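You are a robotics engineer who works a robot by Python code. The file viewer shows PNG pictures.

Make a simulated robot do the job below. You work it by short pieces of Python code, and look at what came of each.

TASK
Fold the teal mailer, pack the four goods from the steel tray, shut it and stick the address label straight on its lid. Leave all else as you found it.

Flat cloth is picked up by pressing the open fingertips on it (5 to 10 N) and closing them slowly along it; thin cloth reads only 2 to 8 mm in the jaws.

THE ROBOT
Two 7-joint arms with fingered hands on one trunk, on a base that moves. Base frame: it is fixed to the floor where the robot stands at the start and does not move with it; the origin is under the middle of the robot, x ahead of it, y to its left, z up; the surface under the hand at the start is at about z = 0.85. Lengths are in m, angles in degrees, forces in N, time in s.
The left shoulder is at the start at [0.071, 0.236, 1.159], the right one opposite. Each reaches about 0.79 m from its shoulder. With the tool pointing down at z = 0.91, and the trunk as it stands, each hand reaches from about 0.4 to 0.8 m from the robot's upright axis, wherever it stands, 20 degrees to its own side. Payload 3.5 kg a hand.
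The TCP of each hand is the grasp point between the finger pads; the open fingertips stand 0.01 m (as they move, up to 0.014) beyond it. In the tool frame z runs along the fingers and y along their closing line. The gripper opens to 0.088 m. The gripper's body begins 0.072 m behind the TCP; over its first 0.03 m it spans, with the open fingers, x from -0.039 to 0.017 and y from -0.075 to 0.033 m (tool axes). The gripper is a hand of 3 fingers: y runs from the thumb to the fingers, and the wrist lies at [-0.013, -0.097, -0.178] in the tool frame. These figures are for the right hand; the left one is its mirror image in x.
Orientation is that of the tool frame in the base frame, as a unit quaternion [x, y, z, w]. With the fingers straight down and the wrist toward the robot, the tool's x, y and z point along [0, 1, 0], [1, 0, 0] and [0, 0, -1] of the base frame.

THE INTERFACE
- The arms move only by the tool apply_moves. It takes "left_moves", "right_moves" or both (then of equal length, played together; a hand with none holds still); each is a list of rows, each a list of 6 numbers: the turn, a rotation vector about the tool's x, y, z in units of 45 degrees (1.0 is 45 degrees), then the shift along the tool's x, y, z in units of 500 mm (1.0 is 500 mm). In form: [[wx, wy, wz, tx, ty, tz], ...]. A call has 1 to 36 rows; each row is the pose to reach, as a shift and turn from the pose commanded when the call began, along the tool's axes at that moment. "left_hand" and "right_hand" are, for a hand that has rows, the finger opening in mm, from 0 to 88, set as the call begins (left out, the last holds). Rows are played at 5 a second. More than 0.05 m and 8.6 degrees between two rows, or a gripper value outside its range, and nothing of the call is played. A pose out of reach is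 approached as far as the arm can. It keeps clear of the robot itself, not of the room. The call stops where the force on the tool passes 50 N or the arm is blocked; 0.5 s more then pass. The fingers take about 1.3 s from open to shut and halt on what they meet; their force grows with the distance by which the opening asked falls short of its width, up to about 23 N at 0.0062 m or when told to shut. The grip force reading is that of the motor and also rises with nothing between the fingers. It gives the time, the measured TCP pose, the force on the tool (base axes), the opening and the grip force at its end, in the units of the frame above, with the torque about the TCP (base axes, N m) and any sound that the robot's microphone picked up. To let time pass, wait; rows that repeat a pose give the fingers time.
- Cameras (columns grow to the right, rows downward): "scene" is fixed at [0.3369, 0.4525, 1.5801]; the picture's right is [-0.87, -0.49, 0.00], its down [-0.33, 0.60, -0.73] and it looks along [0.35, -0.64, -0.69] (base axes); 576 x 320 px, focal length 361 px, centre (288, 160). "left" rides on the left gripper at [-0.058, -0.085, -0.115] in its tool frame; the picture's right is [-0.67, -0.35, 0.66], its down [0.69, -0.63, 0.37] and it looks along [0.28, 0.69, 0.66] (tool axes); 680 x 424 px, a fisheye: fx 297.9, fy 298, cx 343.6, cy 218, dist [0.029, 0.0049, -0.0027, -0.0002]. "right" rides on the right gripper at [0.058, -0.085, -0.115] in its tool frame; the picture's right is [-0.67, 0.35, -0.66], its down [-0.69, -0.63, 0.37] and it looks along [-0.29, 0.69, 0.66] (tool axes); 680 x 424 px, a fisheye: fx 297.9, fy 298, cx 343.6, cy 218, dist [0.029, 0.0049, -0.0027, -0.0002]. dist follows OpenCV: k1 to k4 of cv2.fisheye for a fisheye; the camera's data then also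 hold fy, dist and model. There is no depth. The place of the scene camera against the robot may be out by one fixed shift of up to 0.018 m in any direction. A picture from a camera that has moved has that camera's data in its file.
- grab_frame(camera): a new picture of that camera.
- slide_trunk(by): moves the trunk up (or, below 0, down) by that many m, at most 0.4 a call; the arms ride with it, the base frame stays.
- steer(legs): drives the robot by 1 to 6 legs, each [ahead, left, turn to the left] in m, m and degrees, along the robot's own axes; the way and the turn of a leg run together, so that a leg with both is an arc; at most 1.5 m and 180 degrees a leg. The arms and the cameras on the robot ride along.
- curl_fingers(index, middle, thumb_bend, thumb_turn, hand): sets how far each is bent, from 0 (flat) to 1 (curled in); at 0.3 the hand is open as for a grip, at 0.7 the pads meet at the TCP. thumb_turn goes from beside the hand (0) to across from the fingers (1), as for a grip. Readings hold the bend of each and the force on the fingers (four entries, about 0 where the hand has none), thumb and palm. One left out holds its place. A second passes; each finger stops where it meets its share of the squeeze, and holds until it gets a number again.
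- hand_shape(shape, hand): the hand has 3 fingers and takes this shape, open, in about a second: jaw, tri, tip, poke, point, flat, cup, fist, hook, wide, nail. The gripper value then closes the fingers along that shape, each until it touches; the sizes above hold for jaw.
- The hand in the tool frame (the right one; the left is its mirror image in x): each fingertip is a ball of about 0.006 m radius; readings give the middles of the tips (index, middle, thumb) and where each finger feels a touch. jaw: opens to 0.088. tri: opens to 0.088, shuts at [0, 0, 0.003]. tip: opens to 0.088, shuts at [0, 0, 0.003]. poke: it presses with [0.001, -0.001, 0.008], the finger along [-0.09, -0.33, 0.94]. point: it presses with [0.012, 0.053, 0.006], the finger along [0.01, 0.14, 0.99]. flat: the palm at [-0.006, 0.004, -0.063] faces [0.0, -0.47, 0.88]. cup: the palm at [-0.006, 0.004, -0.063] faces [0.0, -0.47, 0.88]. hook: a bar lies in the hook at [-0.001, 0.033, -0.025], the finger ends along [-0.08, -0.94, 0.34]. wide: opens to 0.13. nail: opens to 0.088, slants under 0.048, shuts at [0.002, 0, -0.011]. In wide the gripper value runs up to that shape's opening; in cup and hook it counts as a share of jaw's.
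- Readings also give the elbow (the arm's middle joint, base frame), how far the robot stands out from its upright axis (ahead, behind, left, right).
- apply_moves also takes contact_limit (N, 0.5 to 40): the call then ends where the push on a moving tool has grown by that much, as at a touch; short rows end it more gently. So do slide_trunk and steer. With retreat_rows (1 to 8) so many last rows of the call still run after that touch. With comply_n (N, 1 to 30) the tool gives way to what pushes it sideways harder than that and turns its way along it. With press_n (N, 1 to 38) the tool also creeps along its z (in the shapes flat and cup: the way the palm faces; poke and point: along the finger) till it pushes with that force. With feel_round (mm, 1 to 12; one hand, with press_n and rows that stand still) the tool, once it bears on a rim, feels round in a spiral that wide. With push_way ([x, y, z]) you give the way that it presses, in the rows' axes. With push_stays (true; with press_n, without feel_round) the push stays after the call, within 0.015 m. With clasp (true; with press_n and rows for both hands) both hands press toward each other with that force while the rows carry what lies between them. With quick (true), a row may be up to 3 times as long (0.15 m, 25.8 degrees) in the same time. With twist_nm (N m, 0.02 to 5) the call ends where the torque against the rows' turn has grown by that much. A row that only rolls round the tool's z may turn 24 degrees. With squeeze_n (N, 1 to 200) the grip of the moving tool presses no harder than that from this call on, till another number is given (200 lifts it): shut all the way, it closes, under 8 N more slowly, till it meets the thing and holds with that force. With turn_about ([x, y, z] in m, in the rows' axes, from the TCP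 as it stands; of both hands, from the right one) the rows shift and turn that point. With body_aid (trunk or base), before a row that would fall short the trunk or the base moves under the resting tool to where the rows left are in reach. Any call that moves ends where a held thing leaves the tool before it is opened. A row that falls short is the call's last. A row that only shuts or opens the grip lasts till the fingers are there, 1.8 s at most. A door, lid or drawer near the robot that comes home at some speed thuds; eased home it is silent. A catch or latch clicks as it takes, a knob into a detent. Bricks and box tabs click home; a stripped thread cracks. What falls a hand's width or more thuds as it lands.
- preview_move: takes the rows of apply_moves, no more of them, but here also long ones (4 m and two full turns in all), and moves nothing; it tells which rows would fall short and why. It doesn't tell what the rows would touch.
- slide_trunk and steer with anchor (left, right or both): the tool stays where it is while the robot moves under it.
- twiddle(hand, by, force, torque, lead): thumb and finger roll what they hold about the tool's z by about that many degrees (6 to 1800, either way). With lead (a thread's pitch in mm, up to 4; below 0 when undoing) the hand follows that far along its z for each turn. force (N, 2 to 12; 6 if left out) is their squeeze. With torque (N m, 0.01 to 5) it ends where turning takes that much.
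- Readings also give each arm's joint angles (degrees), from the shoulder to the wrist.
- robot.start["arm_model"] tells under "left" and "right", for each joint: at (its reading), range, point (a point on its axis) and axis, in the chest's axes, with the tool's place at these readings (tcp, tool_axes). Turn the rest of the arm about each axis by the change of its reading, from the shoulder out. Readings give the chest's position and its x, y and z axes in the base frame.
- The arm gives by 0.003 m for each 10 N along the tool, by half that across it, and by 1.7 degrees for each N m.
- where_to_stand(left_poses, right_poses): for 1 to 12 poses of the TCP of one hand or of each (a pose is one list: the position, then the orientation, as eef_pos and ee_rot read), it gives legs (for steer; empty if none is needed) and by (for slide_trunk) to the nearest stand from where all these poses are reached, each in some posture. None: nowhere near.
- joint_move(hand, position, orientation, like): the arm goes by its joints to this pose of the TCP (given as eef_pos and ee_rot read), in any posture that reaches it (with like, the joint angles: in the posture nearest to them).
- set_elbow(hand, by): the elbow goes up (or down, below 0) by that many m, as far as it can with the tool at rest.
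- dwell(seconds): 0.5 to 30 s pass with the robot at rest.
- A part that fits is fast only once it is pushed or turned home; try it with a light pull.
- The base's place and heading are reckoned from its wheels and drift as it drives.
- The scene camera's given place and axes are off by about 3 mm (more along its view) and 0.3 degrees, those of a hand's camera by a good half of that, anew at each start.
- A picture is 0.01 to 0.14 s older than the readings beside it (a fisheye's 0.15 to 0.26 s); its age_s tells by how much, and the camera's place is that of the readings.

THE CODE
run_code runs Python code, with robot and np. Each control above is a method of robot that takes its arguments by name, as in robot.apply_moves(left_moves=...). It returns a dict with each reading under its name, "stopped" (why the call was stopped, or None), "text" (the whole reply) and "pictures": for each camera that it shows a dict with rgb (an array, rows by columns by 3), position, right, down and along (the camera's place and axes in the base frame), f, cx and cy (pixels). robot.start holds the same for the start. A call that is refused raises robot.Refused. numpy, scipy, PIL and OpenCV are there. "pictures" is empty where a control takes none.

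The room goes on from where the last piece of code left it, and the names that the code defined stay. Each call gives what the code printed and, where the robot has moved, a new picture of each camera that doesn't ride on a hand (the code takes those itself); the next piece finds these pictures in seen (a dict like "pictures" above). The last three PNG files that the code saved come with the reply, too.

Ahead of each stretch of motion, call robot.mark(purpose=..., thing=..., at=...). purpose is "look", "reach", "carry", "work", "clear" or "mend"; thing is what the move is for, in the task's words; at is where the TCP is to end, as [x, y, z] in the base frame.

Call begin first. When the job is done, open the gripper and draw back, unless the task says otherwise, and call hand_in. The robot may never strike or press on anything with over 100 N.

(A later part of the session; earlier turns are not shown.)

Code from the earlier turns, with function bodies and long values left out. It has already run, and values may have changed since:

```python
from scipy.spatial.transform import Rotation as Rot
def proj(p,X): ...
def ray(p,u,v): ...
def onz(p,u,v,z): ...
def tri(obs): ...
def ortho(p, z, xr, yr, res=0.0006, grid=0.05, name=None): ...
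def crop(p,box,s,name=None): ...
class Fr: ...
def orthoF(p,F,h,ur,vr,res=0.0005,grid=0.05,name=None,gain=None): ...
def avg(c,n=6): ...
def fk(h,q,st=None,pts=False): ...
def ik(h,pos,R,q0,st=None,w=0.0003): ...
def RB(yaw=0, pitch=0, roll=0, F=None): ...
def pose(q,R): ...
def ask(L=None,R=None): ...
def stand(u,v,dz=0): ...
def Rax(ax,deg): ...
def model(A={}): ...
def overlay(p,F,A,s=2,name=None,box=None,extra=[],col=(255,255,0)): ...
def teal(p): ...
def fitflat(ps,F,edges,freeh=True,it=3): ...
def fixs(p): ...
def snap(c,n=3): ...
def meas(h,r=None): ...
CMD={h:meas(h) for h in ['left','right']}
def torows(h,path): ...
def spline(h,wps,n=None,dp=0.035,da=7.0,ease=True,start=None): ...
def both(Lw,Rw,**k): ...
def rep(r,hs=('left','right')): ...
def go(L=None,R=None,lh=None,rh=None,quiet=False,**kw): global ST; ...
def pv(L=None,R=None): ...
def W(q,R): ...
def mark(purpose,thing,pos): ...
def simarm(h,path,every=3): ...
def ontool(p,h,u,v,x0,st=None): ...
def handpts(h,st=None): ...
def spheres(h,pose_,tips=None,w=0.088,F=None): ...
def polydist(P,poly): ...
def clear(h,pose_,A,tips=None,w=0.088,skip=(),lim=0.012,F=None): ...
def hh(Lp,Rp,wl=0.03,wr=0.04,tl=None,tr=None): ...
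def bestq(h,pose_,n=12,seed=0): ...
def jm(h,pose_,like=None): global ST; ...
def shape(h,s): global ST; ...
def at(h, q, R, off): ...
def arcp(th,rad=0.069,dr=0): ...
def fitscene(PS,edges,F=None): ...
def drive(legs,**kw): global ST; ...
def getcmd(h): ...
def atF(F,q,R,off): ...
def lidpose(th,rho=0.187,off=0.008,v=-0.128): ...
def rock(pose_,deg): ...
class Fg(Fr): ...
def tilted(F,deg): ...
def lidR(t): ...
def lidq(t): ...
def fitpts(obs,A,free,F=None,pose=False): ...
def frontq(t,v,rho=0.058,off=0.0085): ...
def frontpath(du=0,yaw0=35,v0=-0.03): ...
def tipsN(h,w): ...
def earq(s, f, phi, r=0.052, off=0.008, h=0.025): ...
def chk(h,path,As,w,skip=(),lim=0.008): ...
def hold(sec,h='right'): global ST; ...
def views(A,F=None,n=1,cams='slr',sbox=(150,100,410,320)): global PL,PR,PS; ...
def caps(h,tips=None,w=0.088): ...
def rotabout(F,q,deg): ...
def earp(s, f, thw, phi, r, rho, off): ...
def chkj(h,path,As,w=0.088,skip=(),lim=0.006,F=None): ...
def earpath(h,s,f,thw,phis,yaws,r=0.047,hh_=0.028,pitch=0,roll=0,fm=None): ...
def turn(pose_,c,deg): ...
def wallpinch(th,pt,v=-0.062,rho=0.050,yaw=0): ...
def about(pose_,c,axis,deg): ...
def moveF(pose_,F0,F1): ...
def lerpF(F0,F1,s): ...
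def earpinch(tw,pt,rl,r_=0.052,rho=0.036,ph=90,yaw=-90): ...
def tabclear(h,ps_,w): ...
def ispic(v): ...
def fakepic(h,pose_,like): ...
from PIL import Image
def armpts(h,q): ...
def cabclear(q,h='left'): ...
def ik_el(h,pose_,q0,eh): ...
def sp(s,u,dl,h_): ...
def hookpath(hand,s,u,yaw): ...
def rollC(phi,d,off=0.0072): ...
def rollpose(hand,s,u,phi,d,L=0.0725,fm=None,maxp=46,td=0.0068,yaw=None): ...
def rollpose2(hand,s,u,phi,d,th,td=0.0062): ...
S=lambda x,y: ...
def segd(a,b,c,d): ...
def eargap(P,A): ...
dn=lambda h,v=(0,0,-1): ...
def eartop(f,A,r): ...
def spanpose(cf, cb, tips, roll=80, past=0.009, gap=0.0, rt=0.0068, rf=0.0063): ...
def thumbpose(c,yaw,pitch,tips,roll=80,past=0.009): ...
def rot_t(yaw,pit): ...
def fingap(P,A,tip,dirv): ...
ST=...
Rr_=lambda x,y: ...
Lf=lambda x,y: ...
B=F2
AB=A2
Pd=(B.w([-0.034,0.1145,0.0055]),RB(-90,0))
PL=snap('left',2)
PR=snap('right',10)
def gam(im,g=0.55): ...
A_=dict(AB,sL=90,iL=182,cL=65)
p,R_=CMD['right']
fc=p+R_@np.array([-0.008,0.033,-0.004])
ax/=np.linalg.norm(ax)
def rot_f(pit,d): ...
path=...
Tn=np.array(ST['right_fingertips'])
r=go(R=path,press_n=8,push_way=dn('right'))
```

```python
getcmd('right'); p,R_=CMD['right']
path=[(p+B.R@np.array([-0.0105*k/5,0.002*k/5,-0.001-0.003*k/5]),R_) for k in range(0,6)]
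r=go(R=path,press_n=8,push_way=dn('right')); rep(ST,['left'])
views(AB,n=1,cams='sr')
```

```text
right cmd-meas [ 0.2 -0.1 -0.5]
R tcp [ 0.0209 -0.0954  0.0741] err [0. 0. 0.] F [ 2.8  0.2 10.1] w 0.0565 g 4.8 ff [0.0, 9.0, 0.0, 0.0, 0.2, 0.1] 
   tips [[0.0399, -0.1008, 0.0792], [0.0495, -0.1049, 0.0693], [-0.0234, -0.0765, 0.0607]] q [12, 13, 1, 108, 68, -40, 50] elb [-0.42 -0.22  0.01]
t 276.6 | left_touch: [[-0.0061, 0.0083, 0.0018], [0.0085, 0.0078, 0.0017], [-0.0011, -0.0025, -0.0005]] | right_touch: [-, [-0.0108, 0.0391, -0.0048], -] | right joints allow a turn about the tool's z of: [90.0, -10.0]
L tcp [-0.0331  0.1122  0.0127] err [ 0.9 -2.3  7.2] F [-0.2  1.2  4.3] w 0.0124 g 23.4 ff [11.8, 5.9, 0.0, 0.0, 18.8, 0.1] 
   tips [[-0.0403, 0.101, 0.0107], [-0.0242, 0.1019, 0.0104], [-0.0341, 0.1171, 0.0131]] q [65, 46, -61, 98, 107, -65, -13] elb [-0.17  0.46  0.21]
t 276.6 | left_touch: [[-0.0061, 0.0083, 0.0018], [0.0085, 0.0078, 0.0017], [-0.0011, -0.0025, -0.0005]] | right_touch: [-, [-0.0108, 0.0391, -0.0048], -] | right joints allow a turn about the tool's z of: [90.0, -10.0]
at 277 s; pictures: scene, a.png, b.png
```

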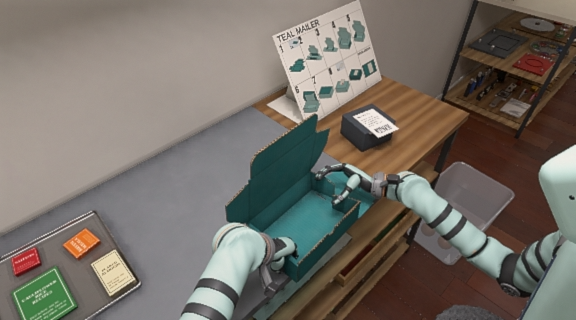

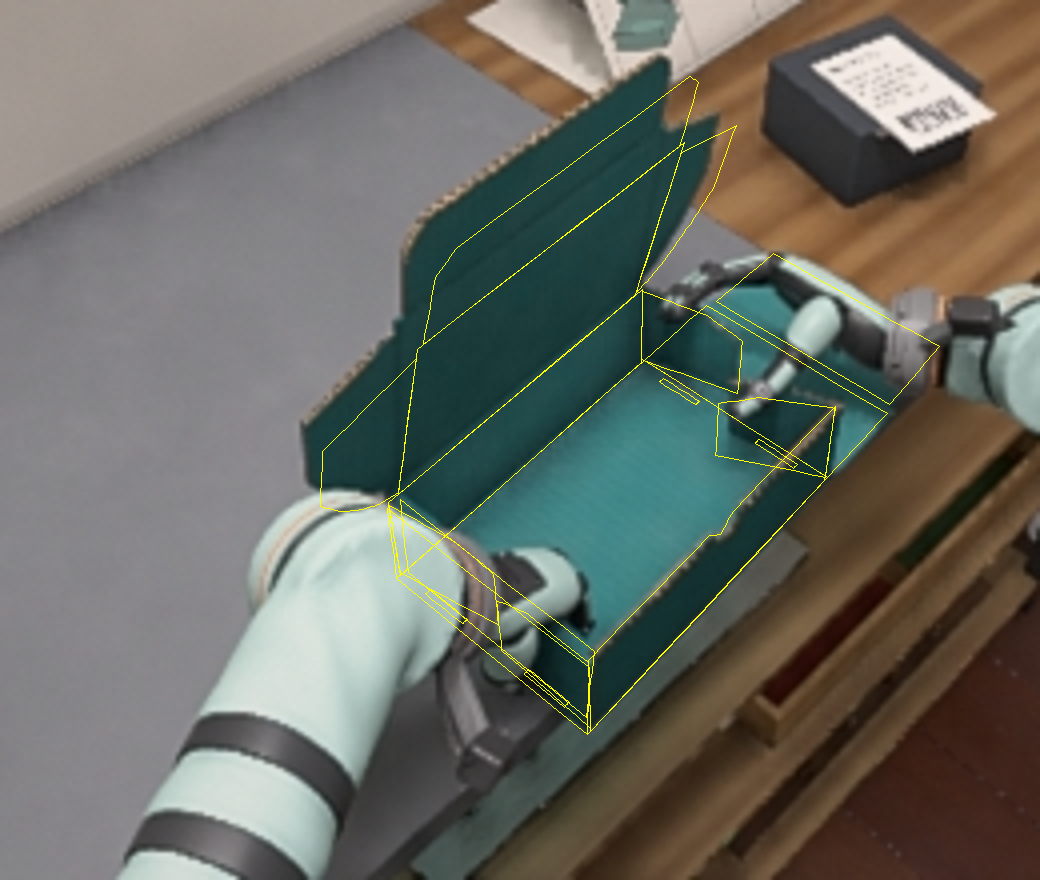

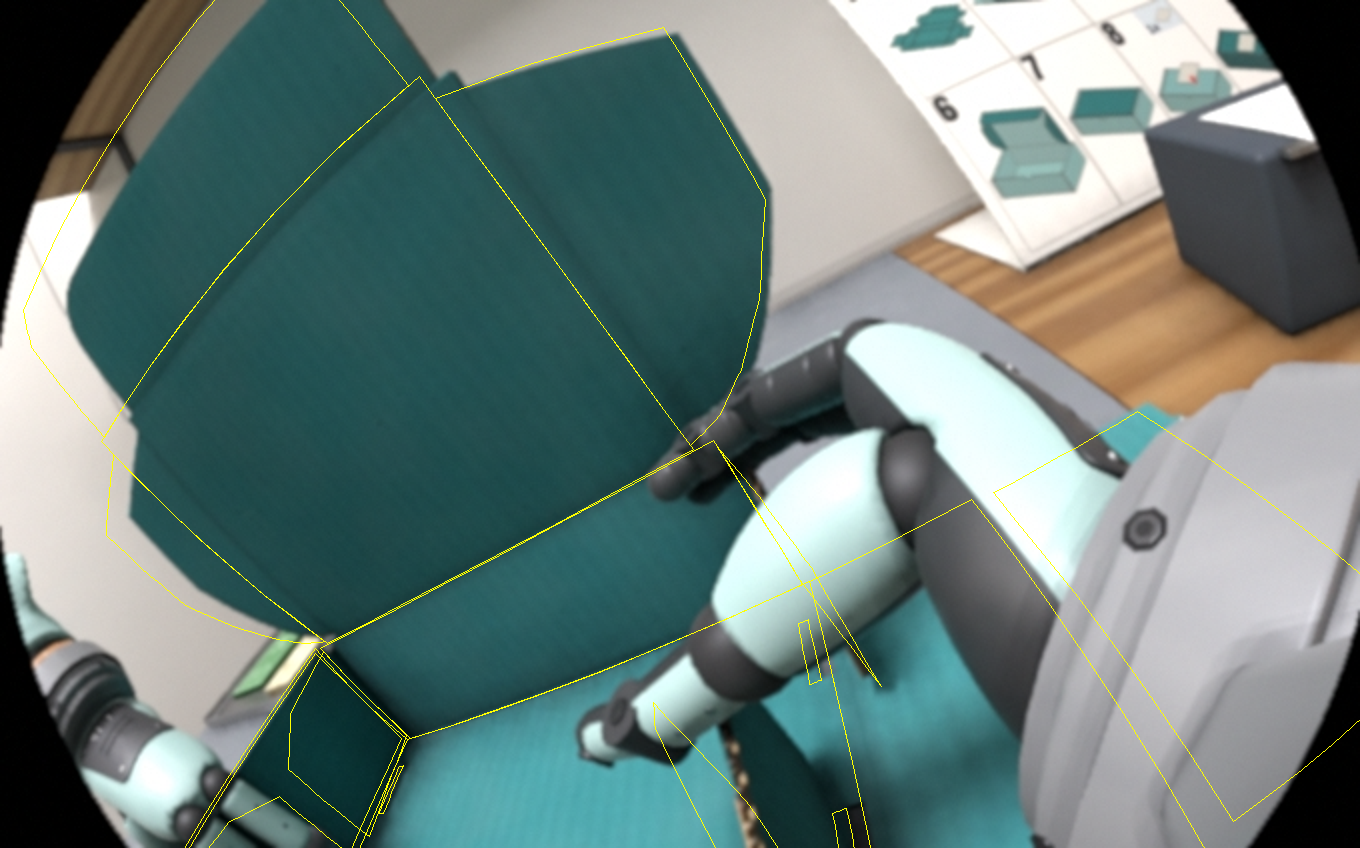

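```python
getcmd('left')
r=go(L=[CMD['left']],lh=11.5)
getcmd('right'); p,R_=CMD['right']
path=[(p+B.R@np.array([-0.007*k/5,0.001*k/5,-0.002-0.003*k/5]),R_) for k in range(0,6)]
r=go(R=path,press_n=16,push_way=dn('right')); rep(ST,['left'])
views(AB,n=1,cams='sr')
```

```text
left cmd-meas [-0.2  1.9 -0.7]
L tcp [-0.0332  0.1117  0.0126] err [ 0.1 -2.4  0.6] F [ 1.  -0.5  3.6] w 0.0128 g 0.0 ff [1.9, 1.5, 0.0, 0.0, 3.0, 0.1] 
   tips [[-0.0403, 0.0992, 0.0097], [-0.0243, 0.0993, 0.0106], [-0.0334, 0.1189, 0.0116]] q [65, 46, -61, 97, 107, -65, -13] elb [-0.17  0.46  0.21]
t 277.2 | left_touch: [[-0.0075, 0.0069, 0.0031], [0.0091, 0.0067, 0.0021], [-0.0006, -0.0018, 0.0012]] | right_touch: [-, [-0.0112, 0.0391, -0.0051], -] | left joints allow a turn about the tool's z of: [230.0, -120.0]
right cmd-meas [-1.2 -0.7 -3.3]
R tcp [ 0.0127 -0.0945  0.0698] err [0. 0. 0.] F [ 5.5  0.1 14.6] w 0.0546 g 6.9 ff [0.1, 10.8, 0.0, 0.0, 4.1, 0.0] 
   tips [[0.0317, -0.0998, 0.0749], [0.042, -0.105, 0.066], [-0.0301, -0.0752, 0.059]] q [10, 13, 1, 109, 68, -40, 50] elb [-0.43 -0.22  0.  ]
t 278.9 | left_touch: [[-0.0054, 0.0071, 0.0036], [0.0084, 0.0072, 0.0038], [-0.0008, -0.0018, 0.0017]] | right_touch: [-, [-0.0086, 0.0404, -0.0048], [-0.0078, -0.0424, -0.0327]] | right joints allow a turn about the tool's z of: [90.0, -10.0]
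L tcp [-0.0332  0.113   0.0119] err [ 0.1 -1.1 -0.1] F [ 0.  -1.4  1.9] w 0.0116 g 3.0 ff [2.5, 1.2, 0.0, 0.0, 3.2, 0.1] 
   tips [[-0.0378, 0.1022, 0.01], [-0.0238, 0.1008, 0.0091], [-0.0334, 0.1202, 0.0109]] q [65, 46, -61, 97, 107, -65, -14] elb [-0.17  0.46  0.21]
t 278.9 | left_touch: [[-0.0054, 0.0071, 0.0036], [0.0084, 0.0072, 0.0038], [-0.0008, -0.0018, 0.0017]] | right_touch: [-, [-0.0086, 0.0404, -0.0048], [-0.0078, -0.0424, -0.0327]] | right joints allow a turn about the tool's z of: [90.0, -10.0]
at 279 s; pictures: scene, a.png, b.png
```

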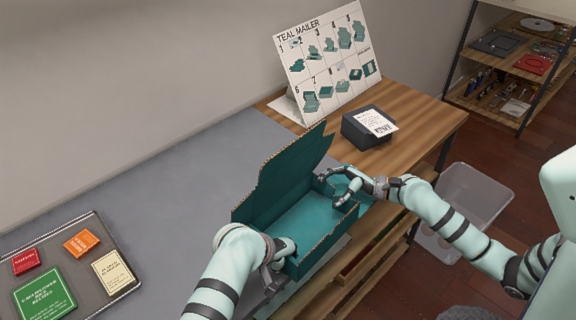

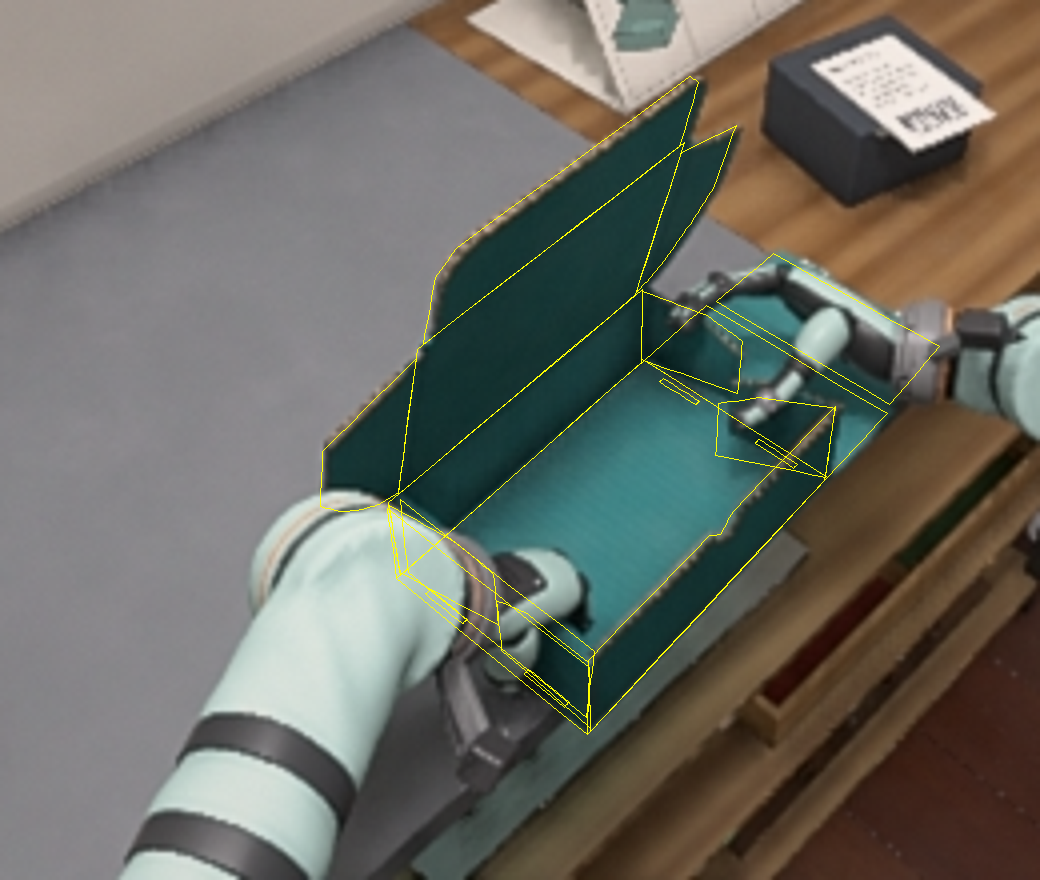

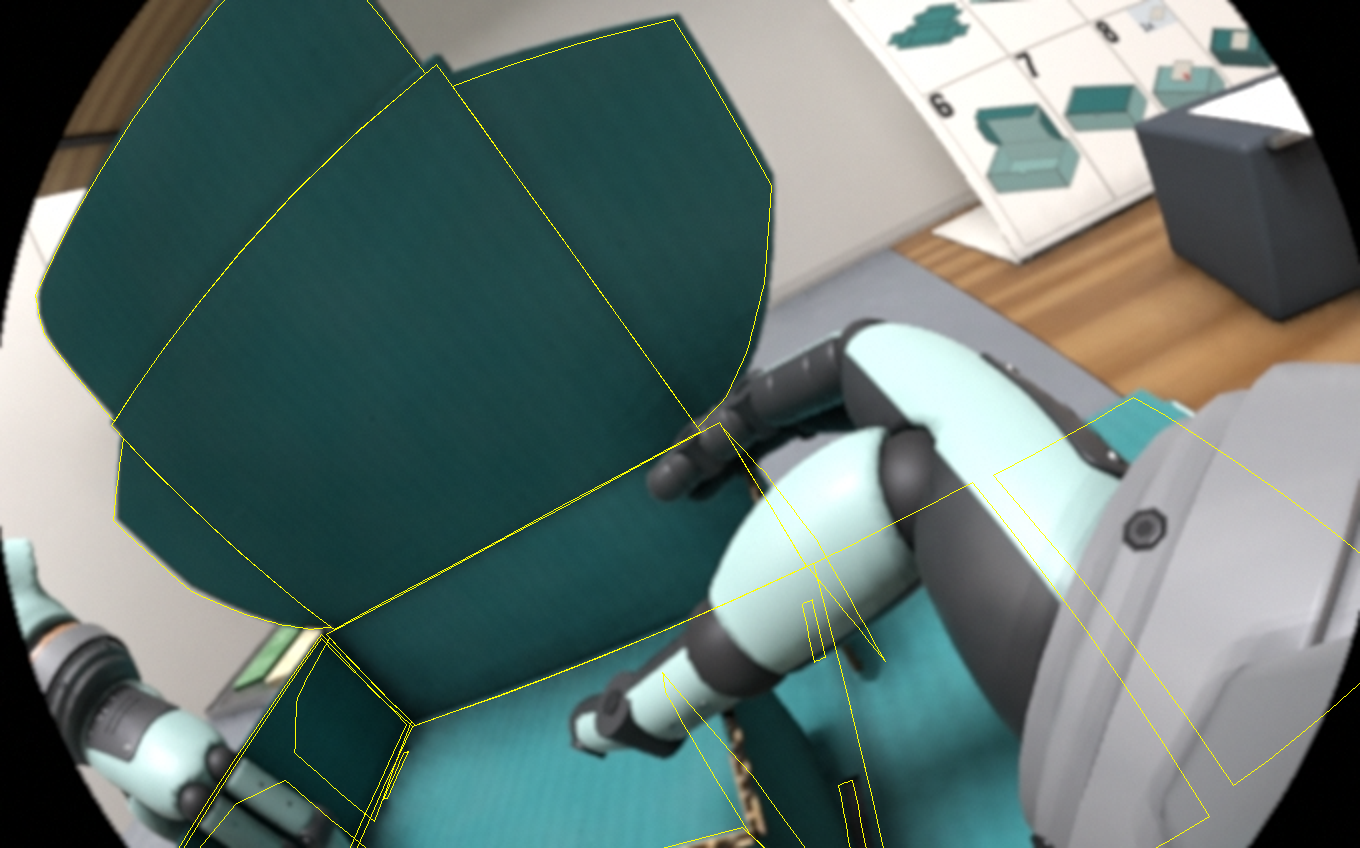

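```python
getcmd('left'); p,R_=CMD['left']
mark('work','teal mailer left inner wall',p+[0,0,-0.008])
path=[(p,R_)]+[(p+np.array([0,0,-0.009*k/4]),R_) for k in range(1,5)]
r=go(L=path,lh=7,contact_limit=28); rep(ST,['right'])
PR=snap('right',4); gam(crop(PR,(100,290,240,424),8)).save('b.png'); PL=snap('left',2); crop(PL,(170,60,490,424),3,'c.png')
```

```text
left cmd-meas [-0.4  1.  -0.3]
L tcp [-0.0338  0.1116  0.0093] err [-0.2 -2.5  6.7] F [-0.3  0.3 15.6] w 0.0109 g 13.1 ff [8.5, 5.2, 0.0, 0.0, 13.6, 0.1] 
   tips [[-0.0388, 0.1013, 0.006], [-0.0238, 0.1008, 0.0066], [-0.0331, 0.1175, 0.008]] q [64, 46, -61, 97, 106, -65, -14] elb [-0.17  0.46  0.2 ]
t 280.6 | left_touch: [[-0.0049, 0.007, 0.0033], [0.0093, 0.0069, 0.002], [0.0003, -0.0022, 0.0019]] | right_touch: [-, [-0.0083, 0.0407, -0.0052], [-0.0081, -0.0417, -0.0326]] | left joints allow a turn about the tool's z of: [230.0, -120.0]
R tcp [ 0.0123 -0.0937  0.0687] err [-0.4  0.7 -1.1] F [ 4.  -0.4 14.2] w 0.0546 g 7.1 ff [0.0, 10.5, 0.0, 0.1, 3.6, 0.1] 
   tips [[0.0313, -0.099, 0.0738], [0.0416, -0.1043, 0.0649], [-0.0305, -0.0744, 0.0579]] q [10, 13, 1, 109, 68, -40, 49] elb [-0.43 -0.22  0.  ]
t 280.6 | left_touch: [[-0.0049, 0.007, 0.0033], [0.0093, 0.0069, 0.002], [0.0003, -0.0022, 0.0019]] | right_touch: [-, [-0.0083, 0.0407, -0.0052], [-0.0081, -0.0417, -0.0326]] | left joints allow a turn about the tool's z of: [230.0, -120.0]
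at 281 s; pictures: scene, b.png, c.png
```

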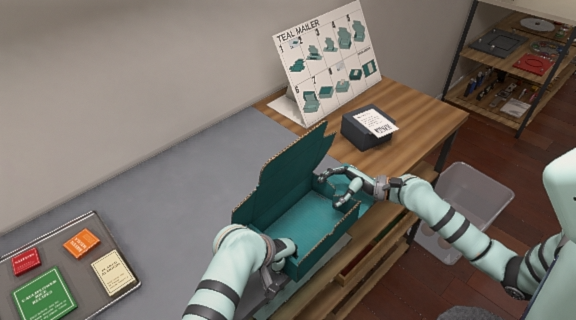

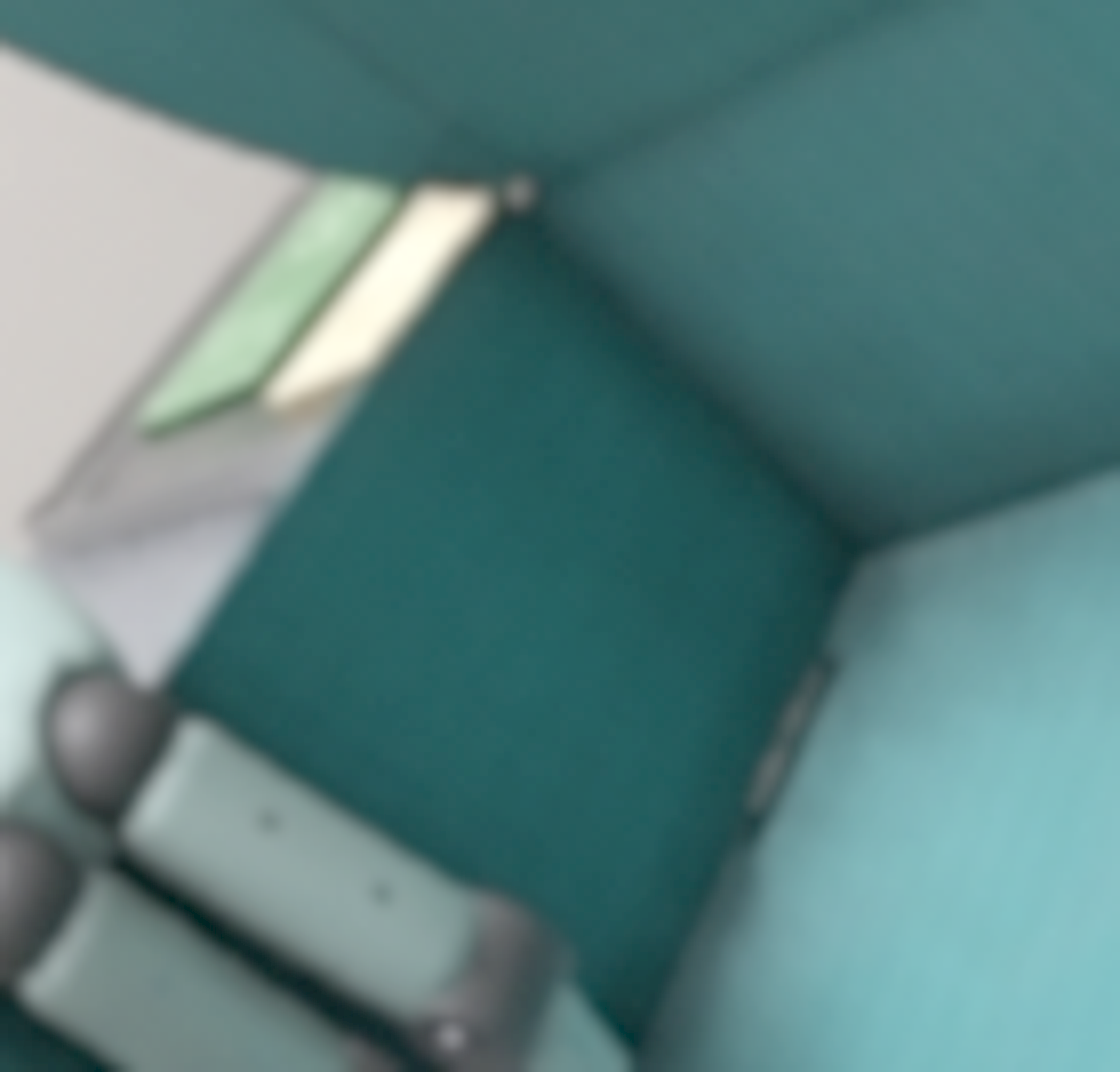

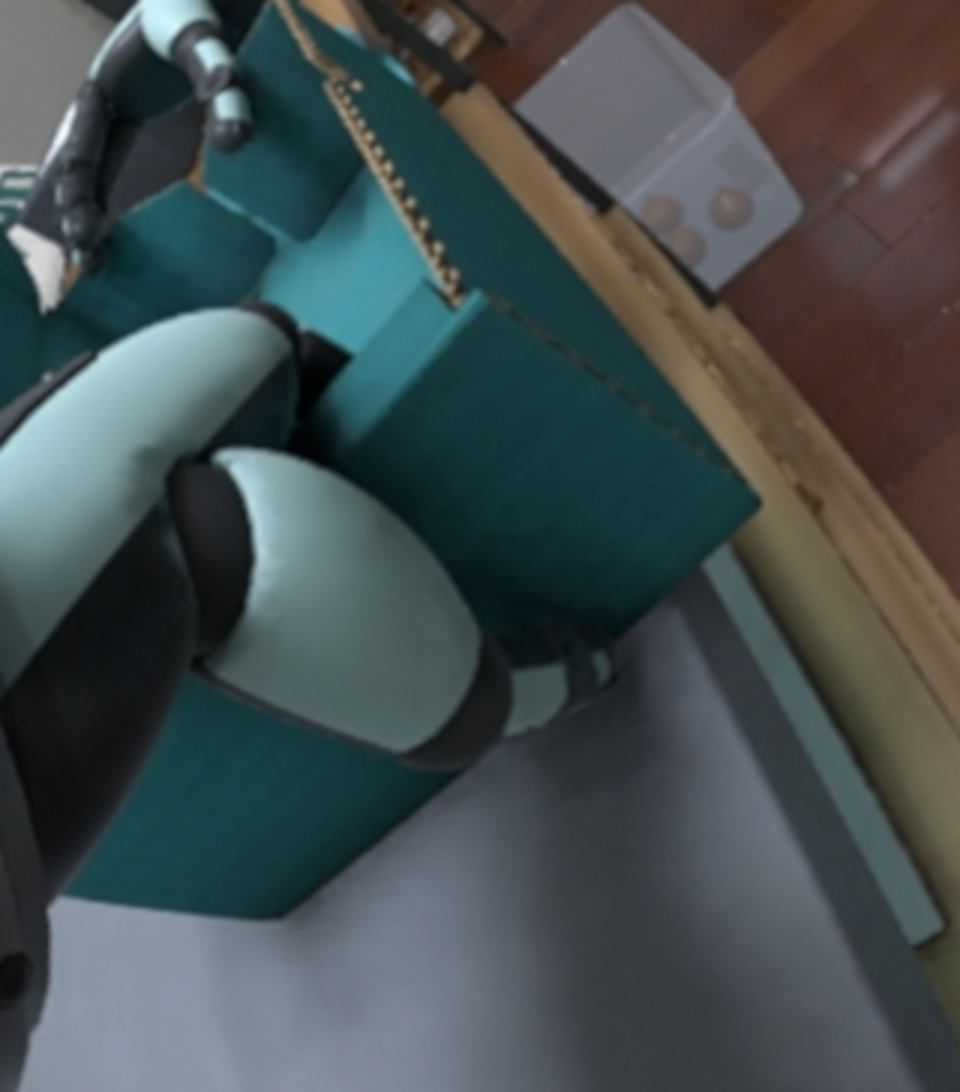

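```python
getcmd('left'); p,R_=CMD['left']; pm=meas('left')[0]
path=[(pm+np.array([0,0,-0.002]),R_@Rot.from_euler('x',-a,degrees=True).as_matrix()) for a in (3,6,9,11)]
path+=[path[-1]]*3
mark('work','teal mailer left inner wall top',path[-1][0])
r=go(L=path,lh=9,press_n=24,push_way=[0,0,1]); rep(ST,['right'])
PR=snap('right',4); gam(crop(PR,(100,290,240,424),8)).save('b.png'); PL=snap('left',2); crop(PL,(170,60,490,424),3,'c.png')
```

```text
left cmd-meas [ 0.1  2.6 -5.9]
L tcp [-0.0344  0.1117  0.0083] err [0. 0. 0.] F [ 1.2  5.5 23.6] w 0.0104 g 8.5 ff [5.3, 2.1, 0.1, 0.0, 23.4, 5.9] 
   tips [[-0.0394, 0.1011, 0.0069], [-0.0253, 0.1004, 0.0071], [-0.0341, 0.1183, 0.0057]] q [57, 46, -55, 97, 111, -59, -26] elb [-0.19  0.47  0.18]
t 282.5 | left_touch: [[-0.0048, 0.0064, 0.0023], [0.0099, 0.0067, 0.0029], [-0.0014, -0.0056, 0.0041]] | right_touch: [-, [-0.01, 0.0404, -0.0052], [-0.009, -0.0413, -0.0345]] | left joints allow a turn about the tool's z of: [220.0, -130.0]
R tcp [ 0.0125 -0.0928  0.0689] err [-0.2  1.7 -0.9] F [ 4.3 -0.2 13.7] w 0.0545 g 6.6 ff [0.0, 10.2, 0.1, 0.0, 3.0, 0.0] 
   tips [[0.0315, -0.0981, 0.074], [0.0418, -0.1033, 0.0651], [-0.0303, -0.0735, 0.0581]] q [10, 13, 1, 109, 68, -40, 49] elb [-0.43 -0.22  0.  ]
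t 282.5 | left_touch: [[-0.0048, 0.0064, 0.0023], [0.0099, 0.0067, 0.0029], [-0.0014, -0.0056, 0.0041]] | right_touch: [-, [-0.01, 0.0404, -0.0052], [-0.009, -0.0413, -0.0345]] | left joints allow a turn about the tool's z of: [220.0, -130.0]
at 283 s; pictures: scene, b.png, c.png
```

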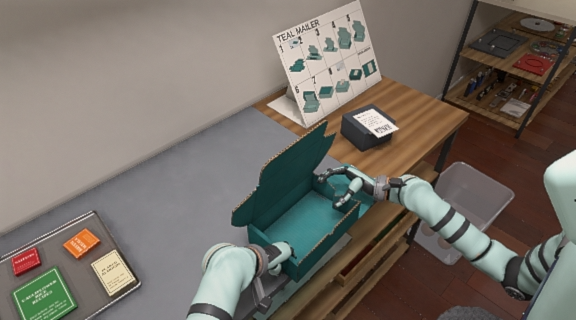

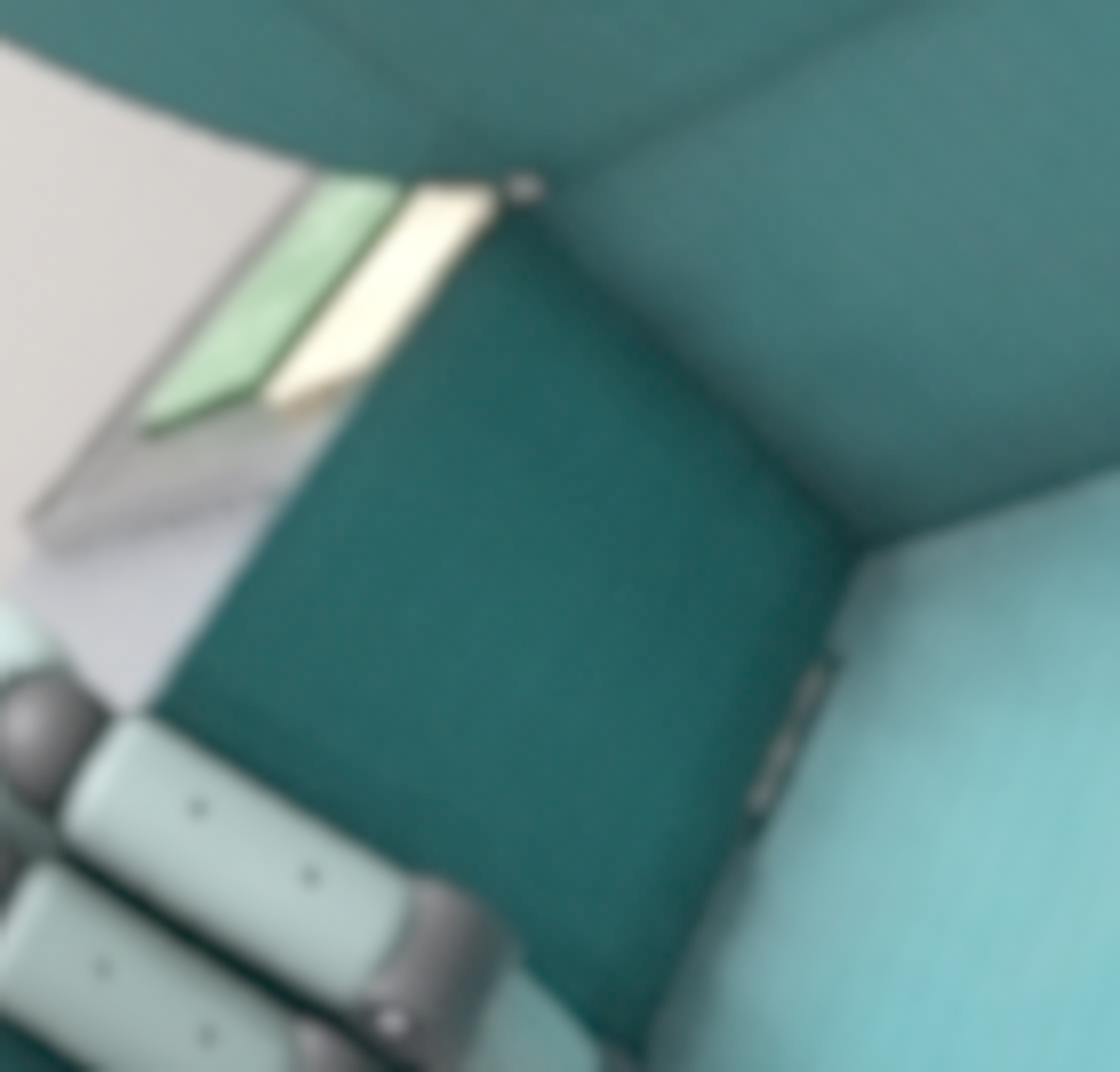

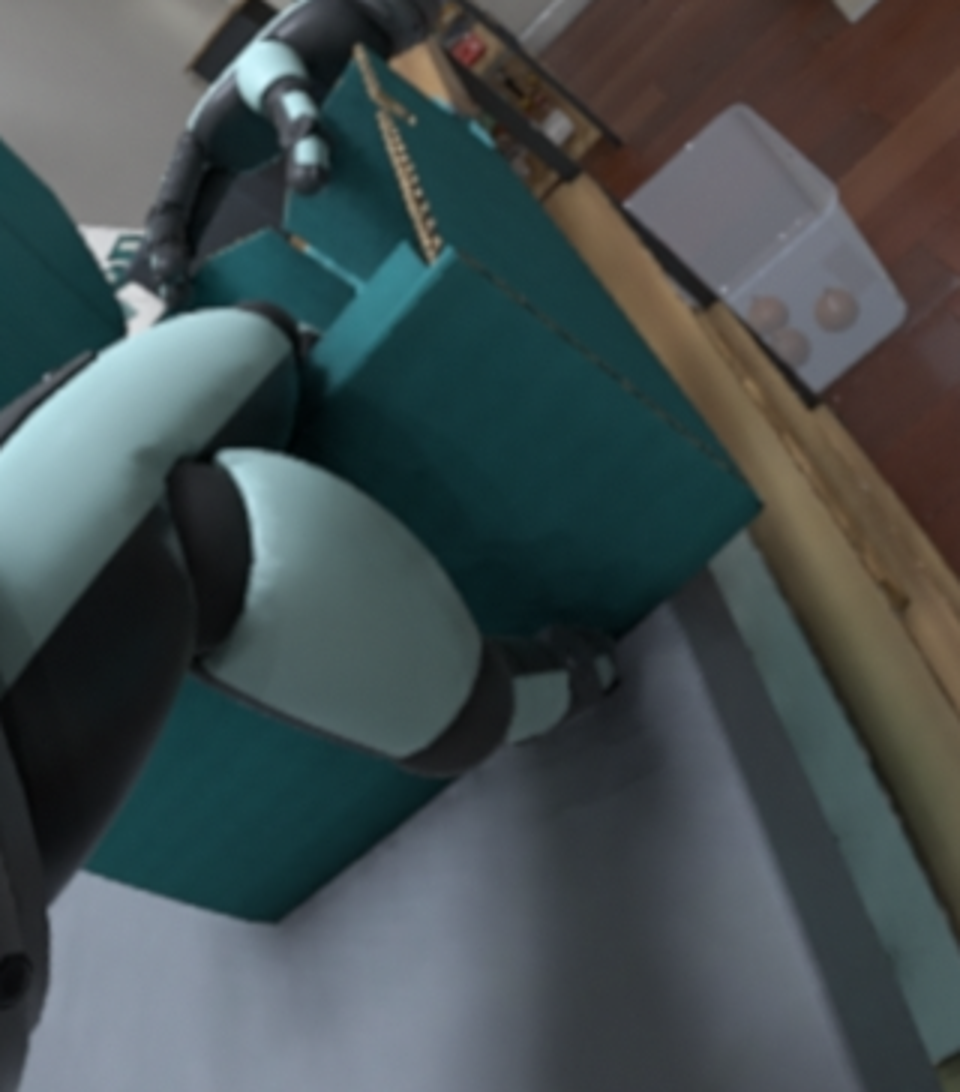

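```python
pm,Rm=meas('left'); CMD['left']=(pm,Rm); getcmd('left')
rx=lambda a:Rm@Rot.from_euler('x',-a,degrees=True).as_matrix()
up=B.w([-0.034,0.1115,0.0145])
r=go(L=[(pm+np.array([0,0,0.002]),rx(1)),(up,rx(5)),(up,rx(9))],lh=9.5)
r=go(L=[CMD['left']]*6,press_n=30,push_way=dn('left')); rep(ST,['right'])
PR=snap('right',4); gam(crop(PR,(100,290,240,424),8)).save('b.png'); PL=snap('left',2); crop(PL,(170,60,490,424),3,'c.png')
```

```text
left cmd-meas [ 0.9 -1.2 -8.6]
L tcp [-0.0331  0.1112  0.0129] err [ 0.9 -0.3 -1.6] F [ 0.9 -3.8 -0.6] w 0.0107 g 0.1 ff [8.4, 1.2, 0.1, 0.1, 7.6, 0.0] 
   tips [[-0.0379, 0.0988, 0.014], [-0.024, 0.0989, 0.0125], [-0.0315, 0.123, 0.0055]] q [51, 46, -49, 96, 117, -56, -36] elb [-0.21  0.48  0.16]
t 283.6 | left_touch: [[-0.0078, 0.02, -0.0542], [0.009, 0.0073, 0.0017], [0.0009, -0.0088, 0.0037]] | right_touch: [-, [-0.0097, 0.0376, -0.0047], [-0.0085, -0.0418, -0.0354]] | left joints allow a turn about the tool's z of: [210.0, -140.0]
L tcp [-0.0333  0.1108  0.0103] err [0. 0. 0.] F [ 0.  -1.  30.2] w 0.0118 g 13.3 ff [26.9, 1.4, 0.0, 0.0, 32.7, 0.0] 
   tips [[-0.0387, 0.1021, 0.0109], [-0.0246, 0.102, 0.011], [-0.0313, 0.1205, 0.0048]] q [51, 46, -50, 96, 116, -56, -35] elb [-0.21  0.48  0.16]
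t 285.3 | left_touch: [[-0.008, 0.0203, -0.0556], [0.0094, 0.0041, 0.0008], [-0.0003, -0.0107, 0.0057]] | right_touch: [-, [-0.0094, 0.0386, -0.0051], [-0.0087, -0.0416, -0.0356]] | left joints allow a turn about the tool's z of: [210.0, -150.0]
R tcp [ 0.0109 -0.0956  0.0696] err [-1.8 -1.1 -0.2] F [ 2.1  0.5 12.7] w 0.0555 g 6.7 ff [0.0, 10.9, 0.0, 0.0, 2.6, 0.1] 
   tips [[0.0299, -0.1009, 0.0747], [0.038, -0.104, 0.0655], [-0.0335, -0.0762, 0.0573]] q [10, 13, 1, 109, 68, -40, 49] elb [-0.43 -0.22  0.  ]
t 285.3 | left_touch: [[-0.008, 0.0203, -0.0556], [0.0094, 0.0041, 0.0008], [-0.0003, -0.0107, 0.0057]] | right_touch: [-, [-0.0094, 0.0386, -0.0051], [-0.0087, -0.0416, -0.0356]] | left joints allow a turn about the tool's z of: [210.0, -150.0]
at 285 s; pictures: scene, b.png, c.png
```

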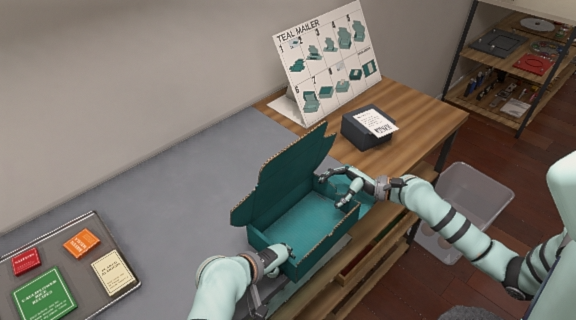

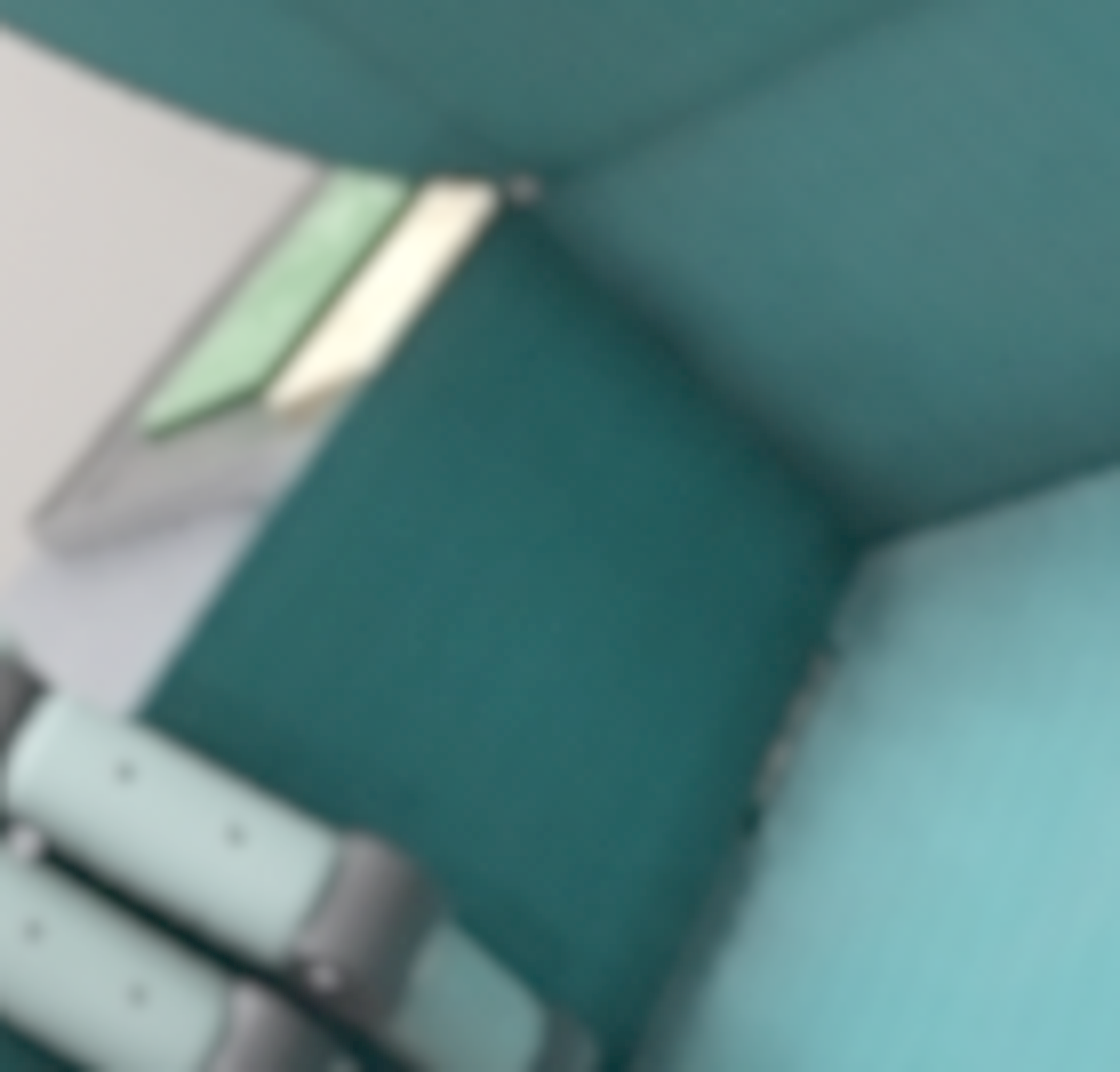

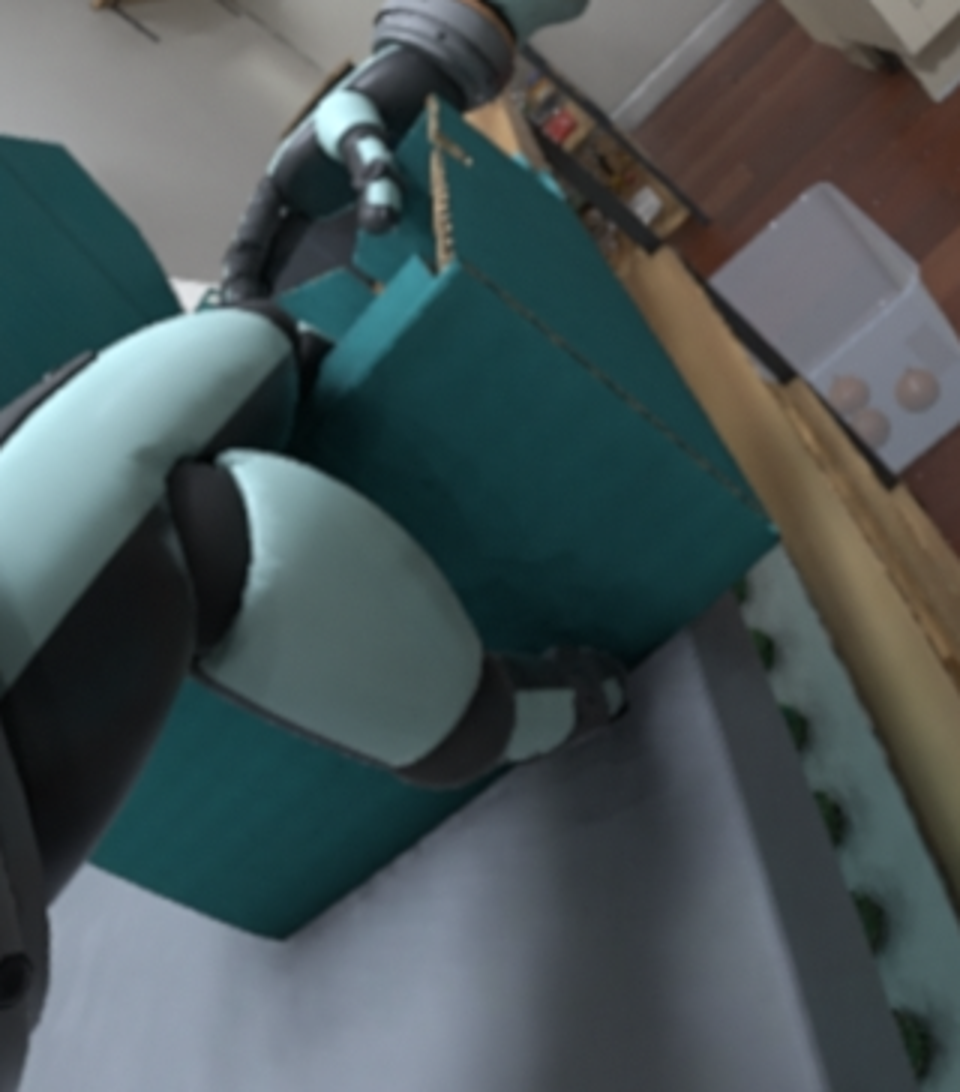

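```python
print([k for k in ST.keys()])
PR=snap('right',12)
im=np.array(crop(PR,(180,355,220,410),20)).astype(float); im=(im-im.min())/(np.percentile(im,85)-im.min()); Image.fromarray((np.clip(im,0,1)**0.7*255).astype(np.uint8)).save('a.png')
PS=snap('scene',8); crop(PS,(230,215,320,295),12,'b.png')
```

```text
['stopped', 'text', 'time', 'left_eef_pos', 'left_ee_rot', 'left_force', 'left_mean force', 'left_ft_torque', 'left_gripper_width', 'left_grip_force', 'left_shape', 'left_bend', 'left_finger forces', 'left_fingertips', 'left_touch', 'left_joint angles', 'left_elbow', 'right_eef_pos', 'right_ee_rot', 'right_force', 'right_mean force', 'right_ft_torque', 'right_gripper_width', 'right_grip_force', 'right_shape', 'right_bend', 'right_finger forces', 'right_fingertips', 'right_touch', 'right_joint angles', 'right_elbow', "left joints allow a turn about the tool's z of", 'trunk travel left (down, up)', 'robot x, y, heading', 'stands out', 'chest position', 'chest axes', 'stops so far', 'pictures']
at 285 s; pictures: a.png, b.png
```

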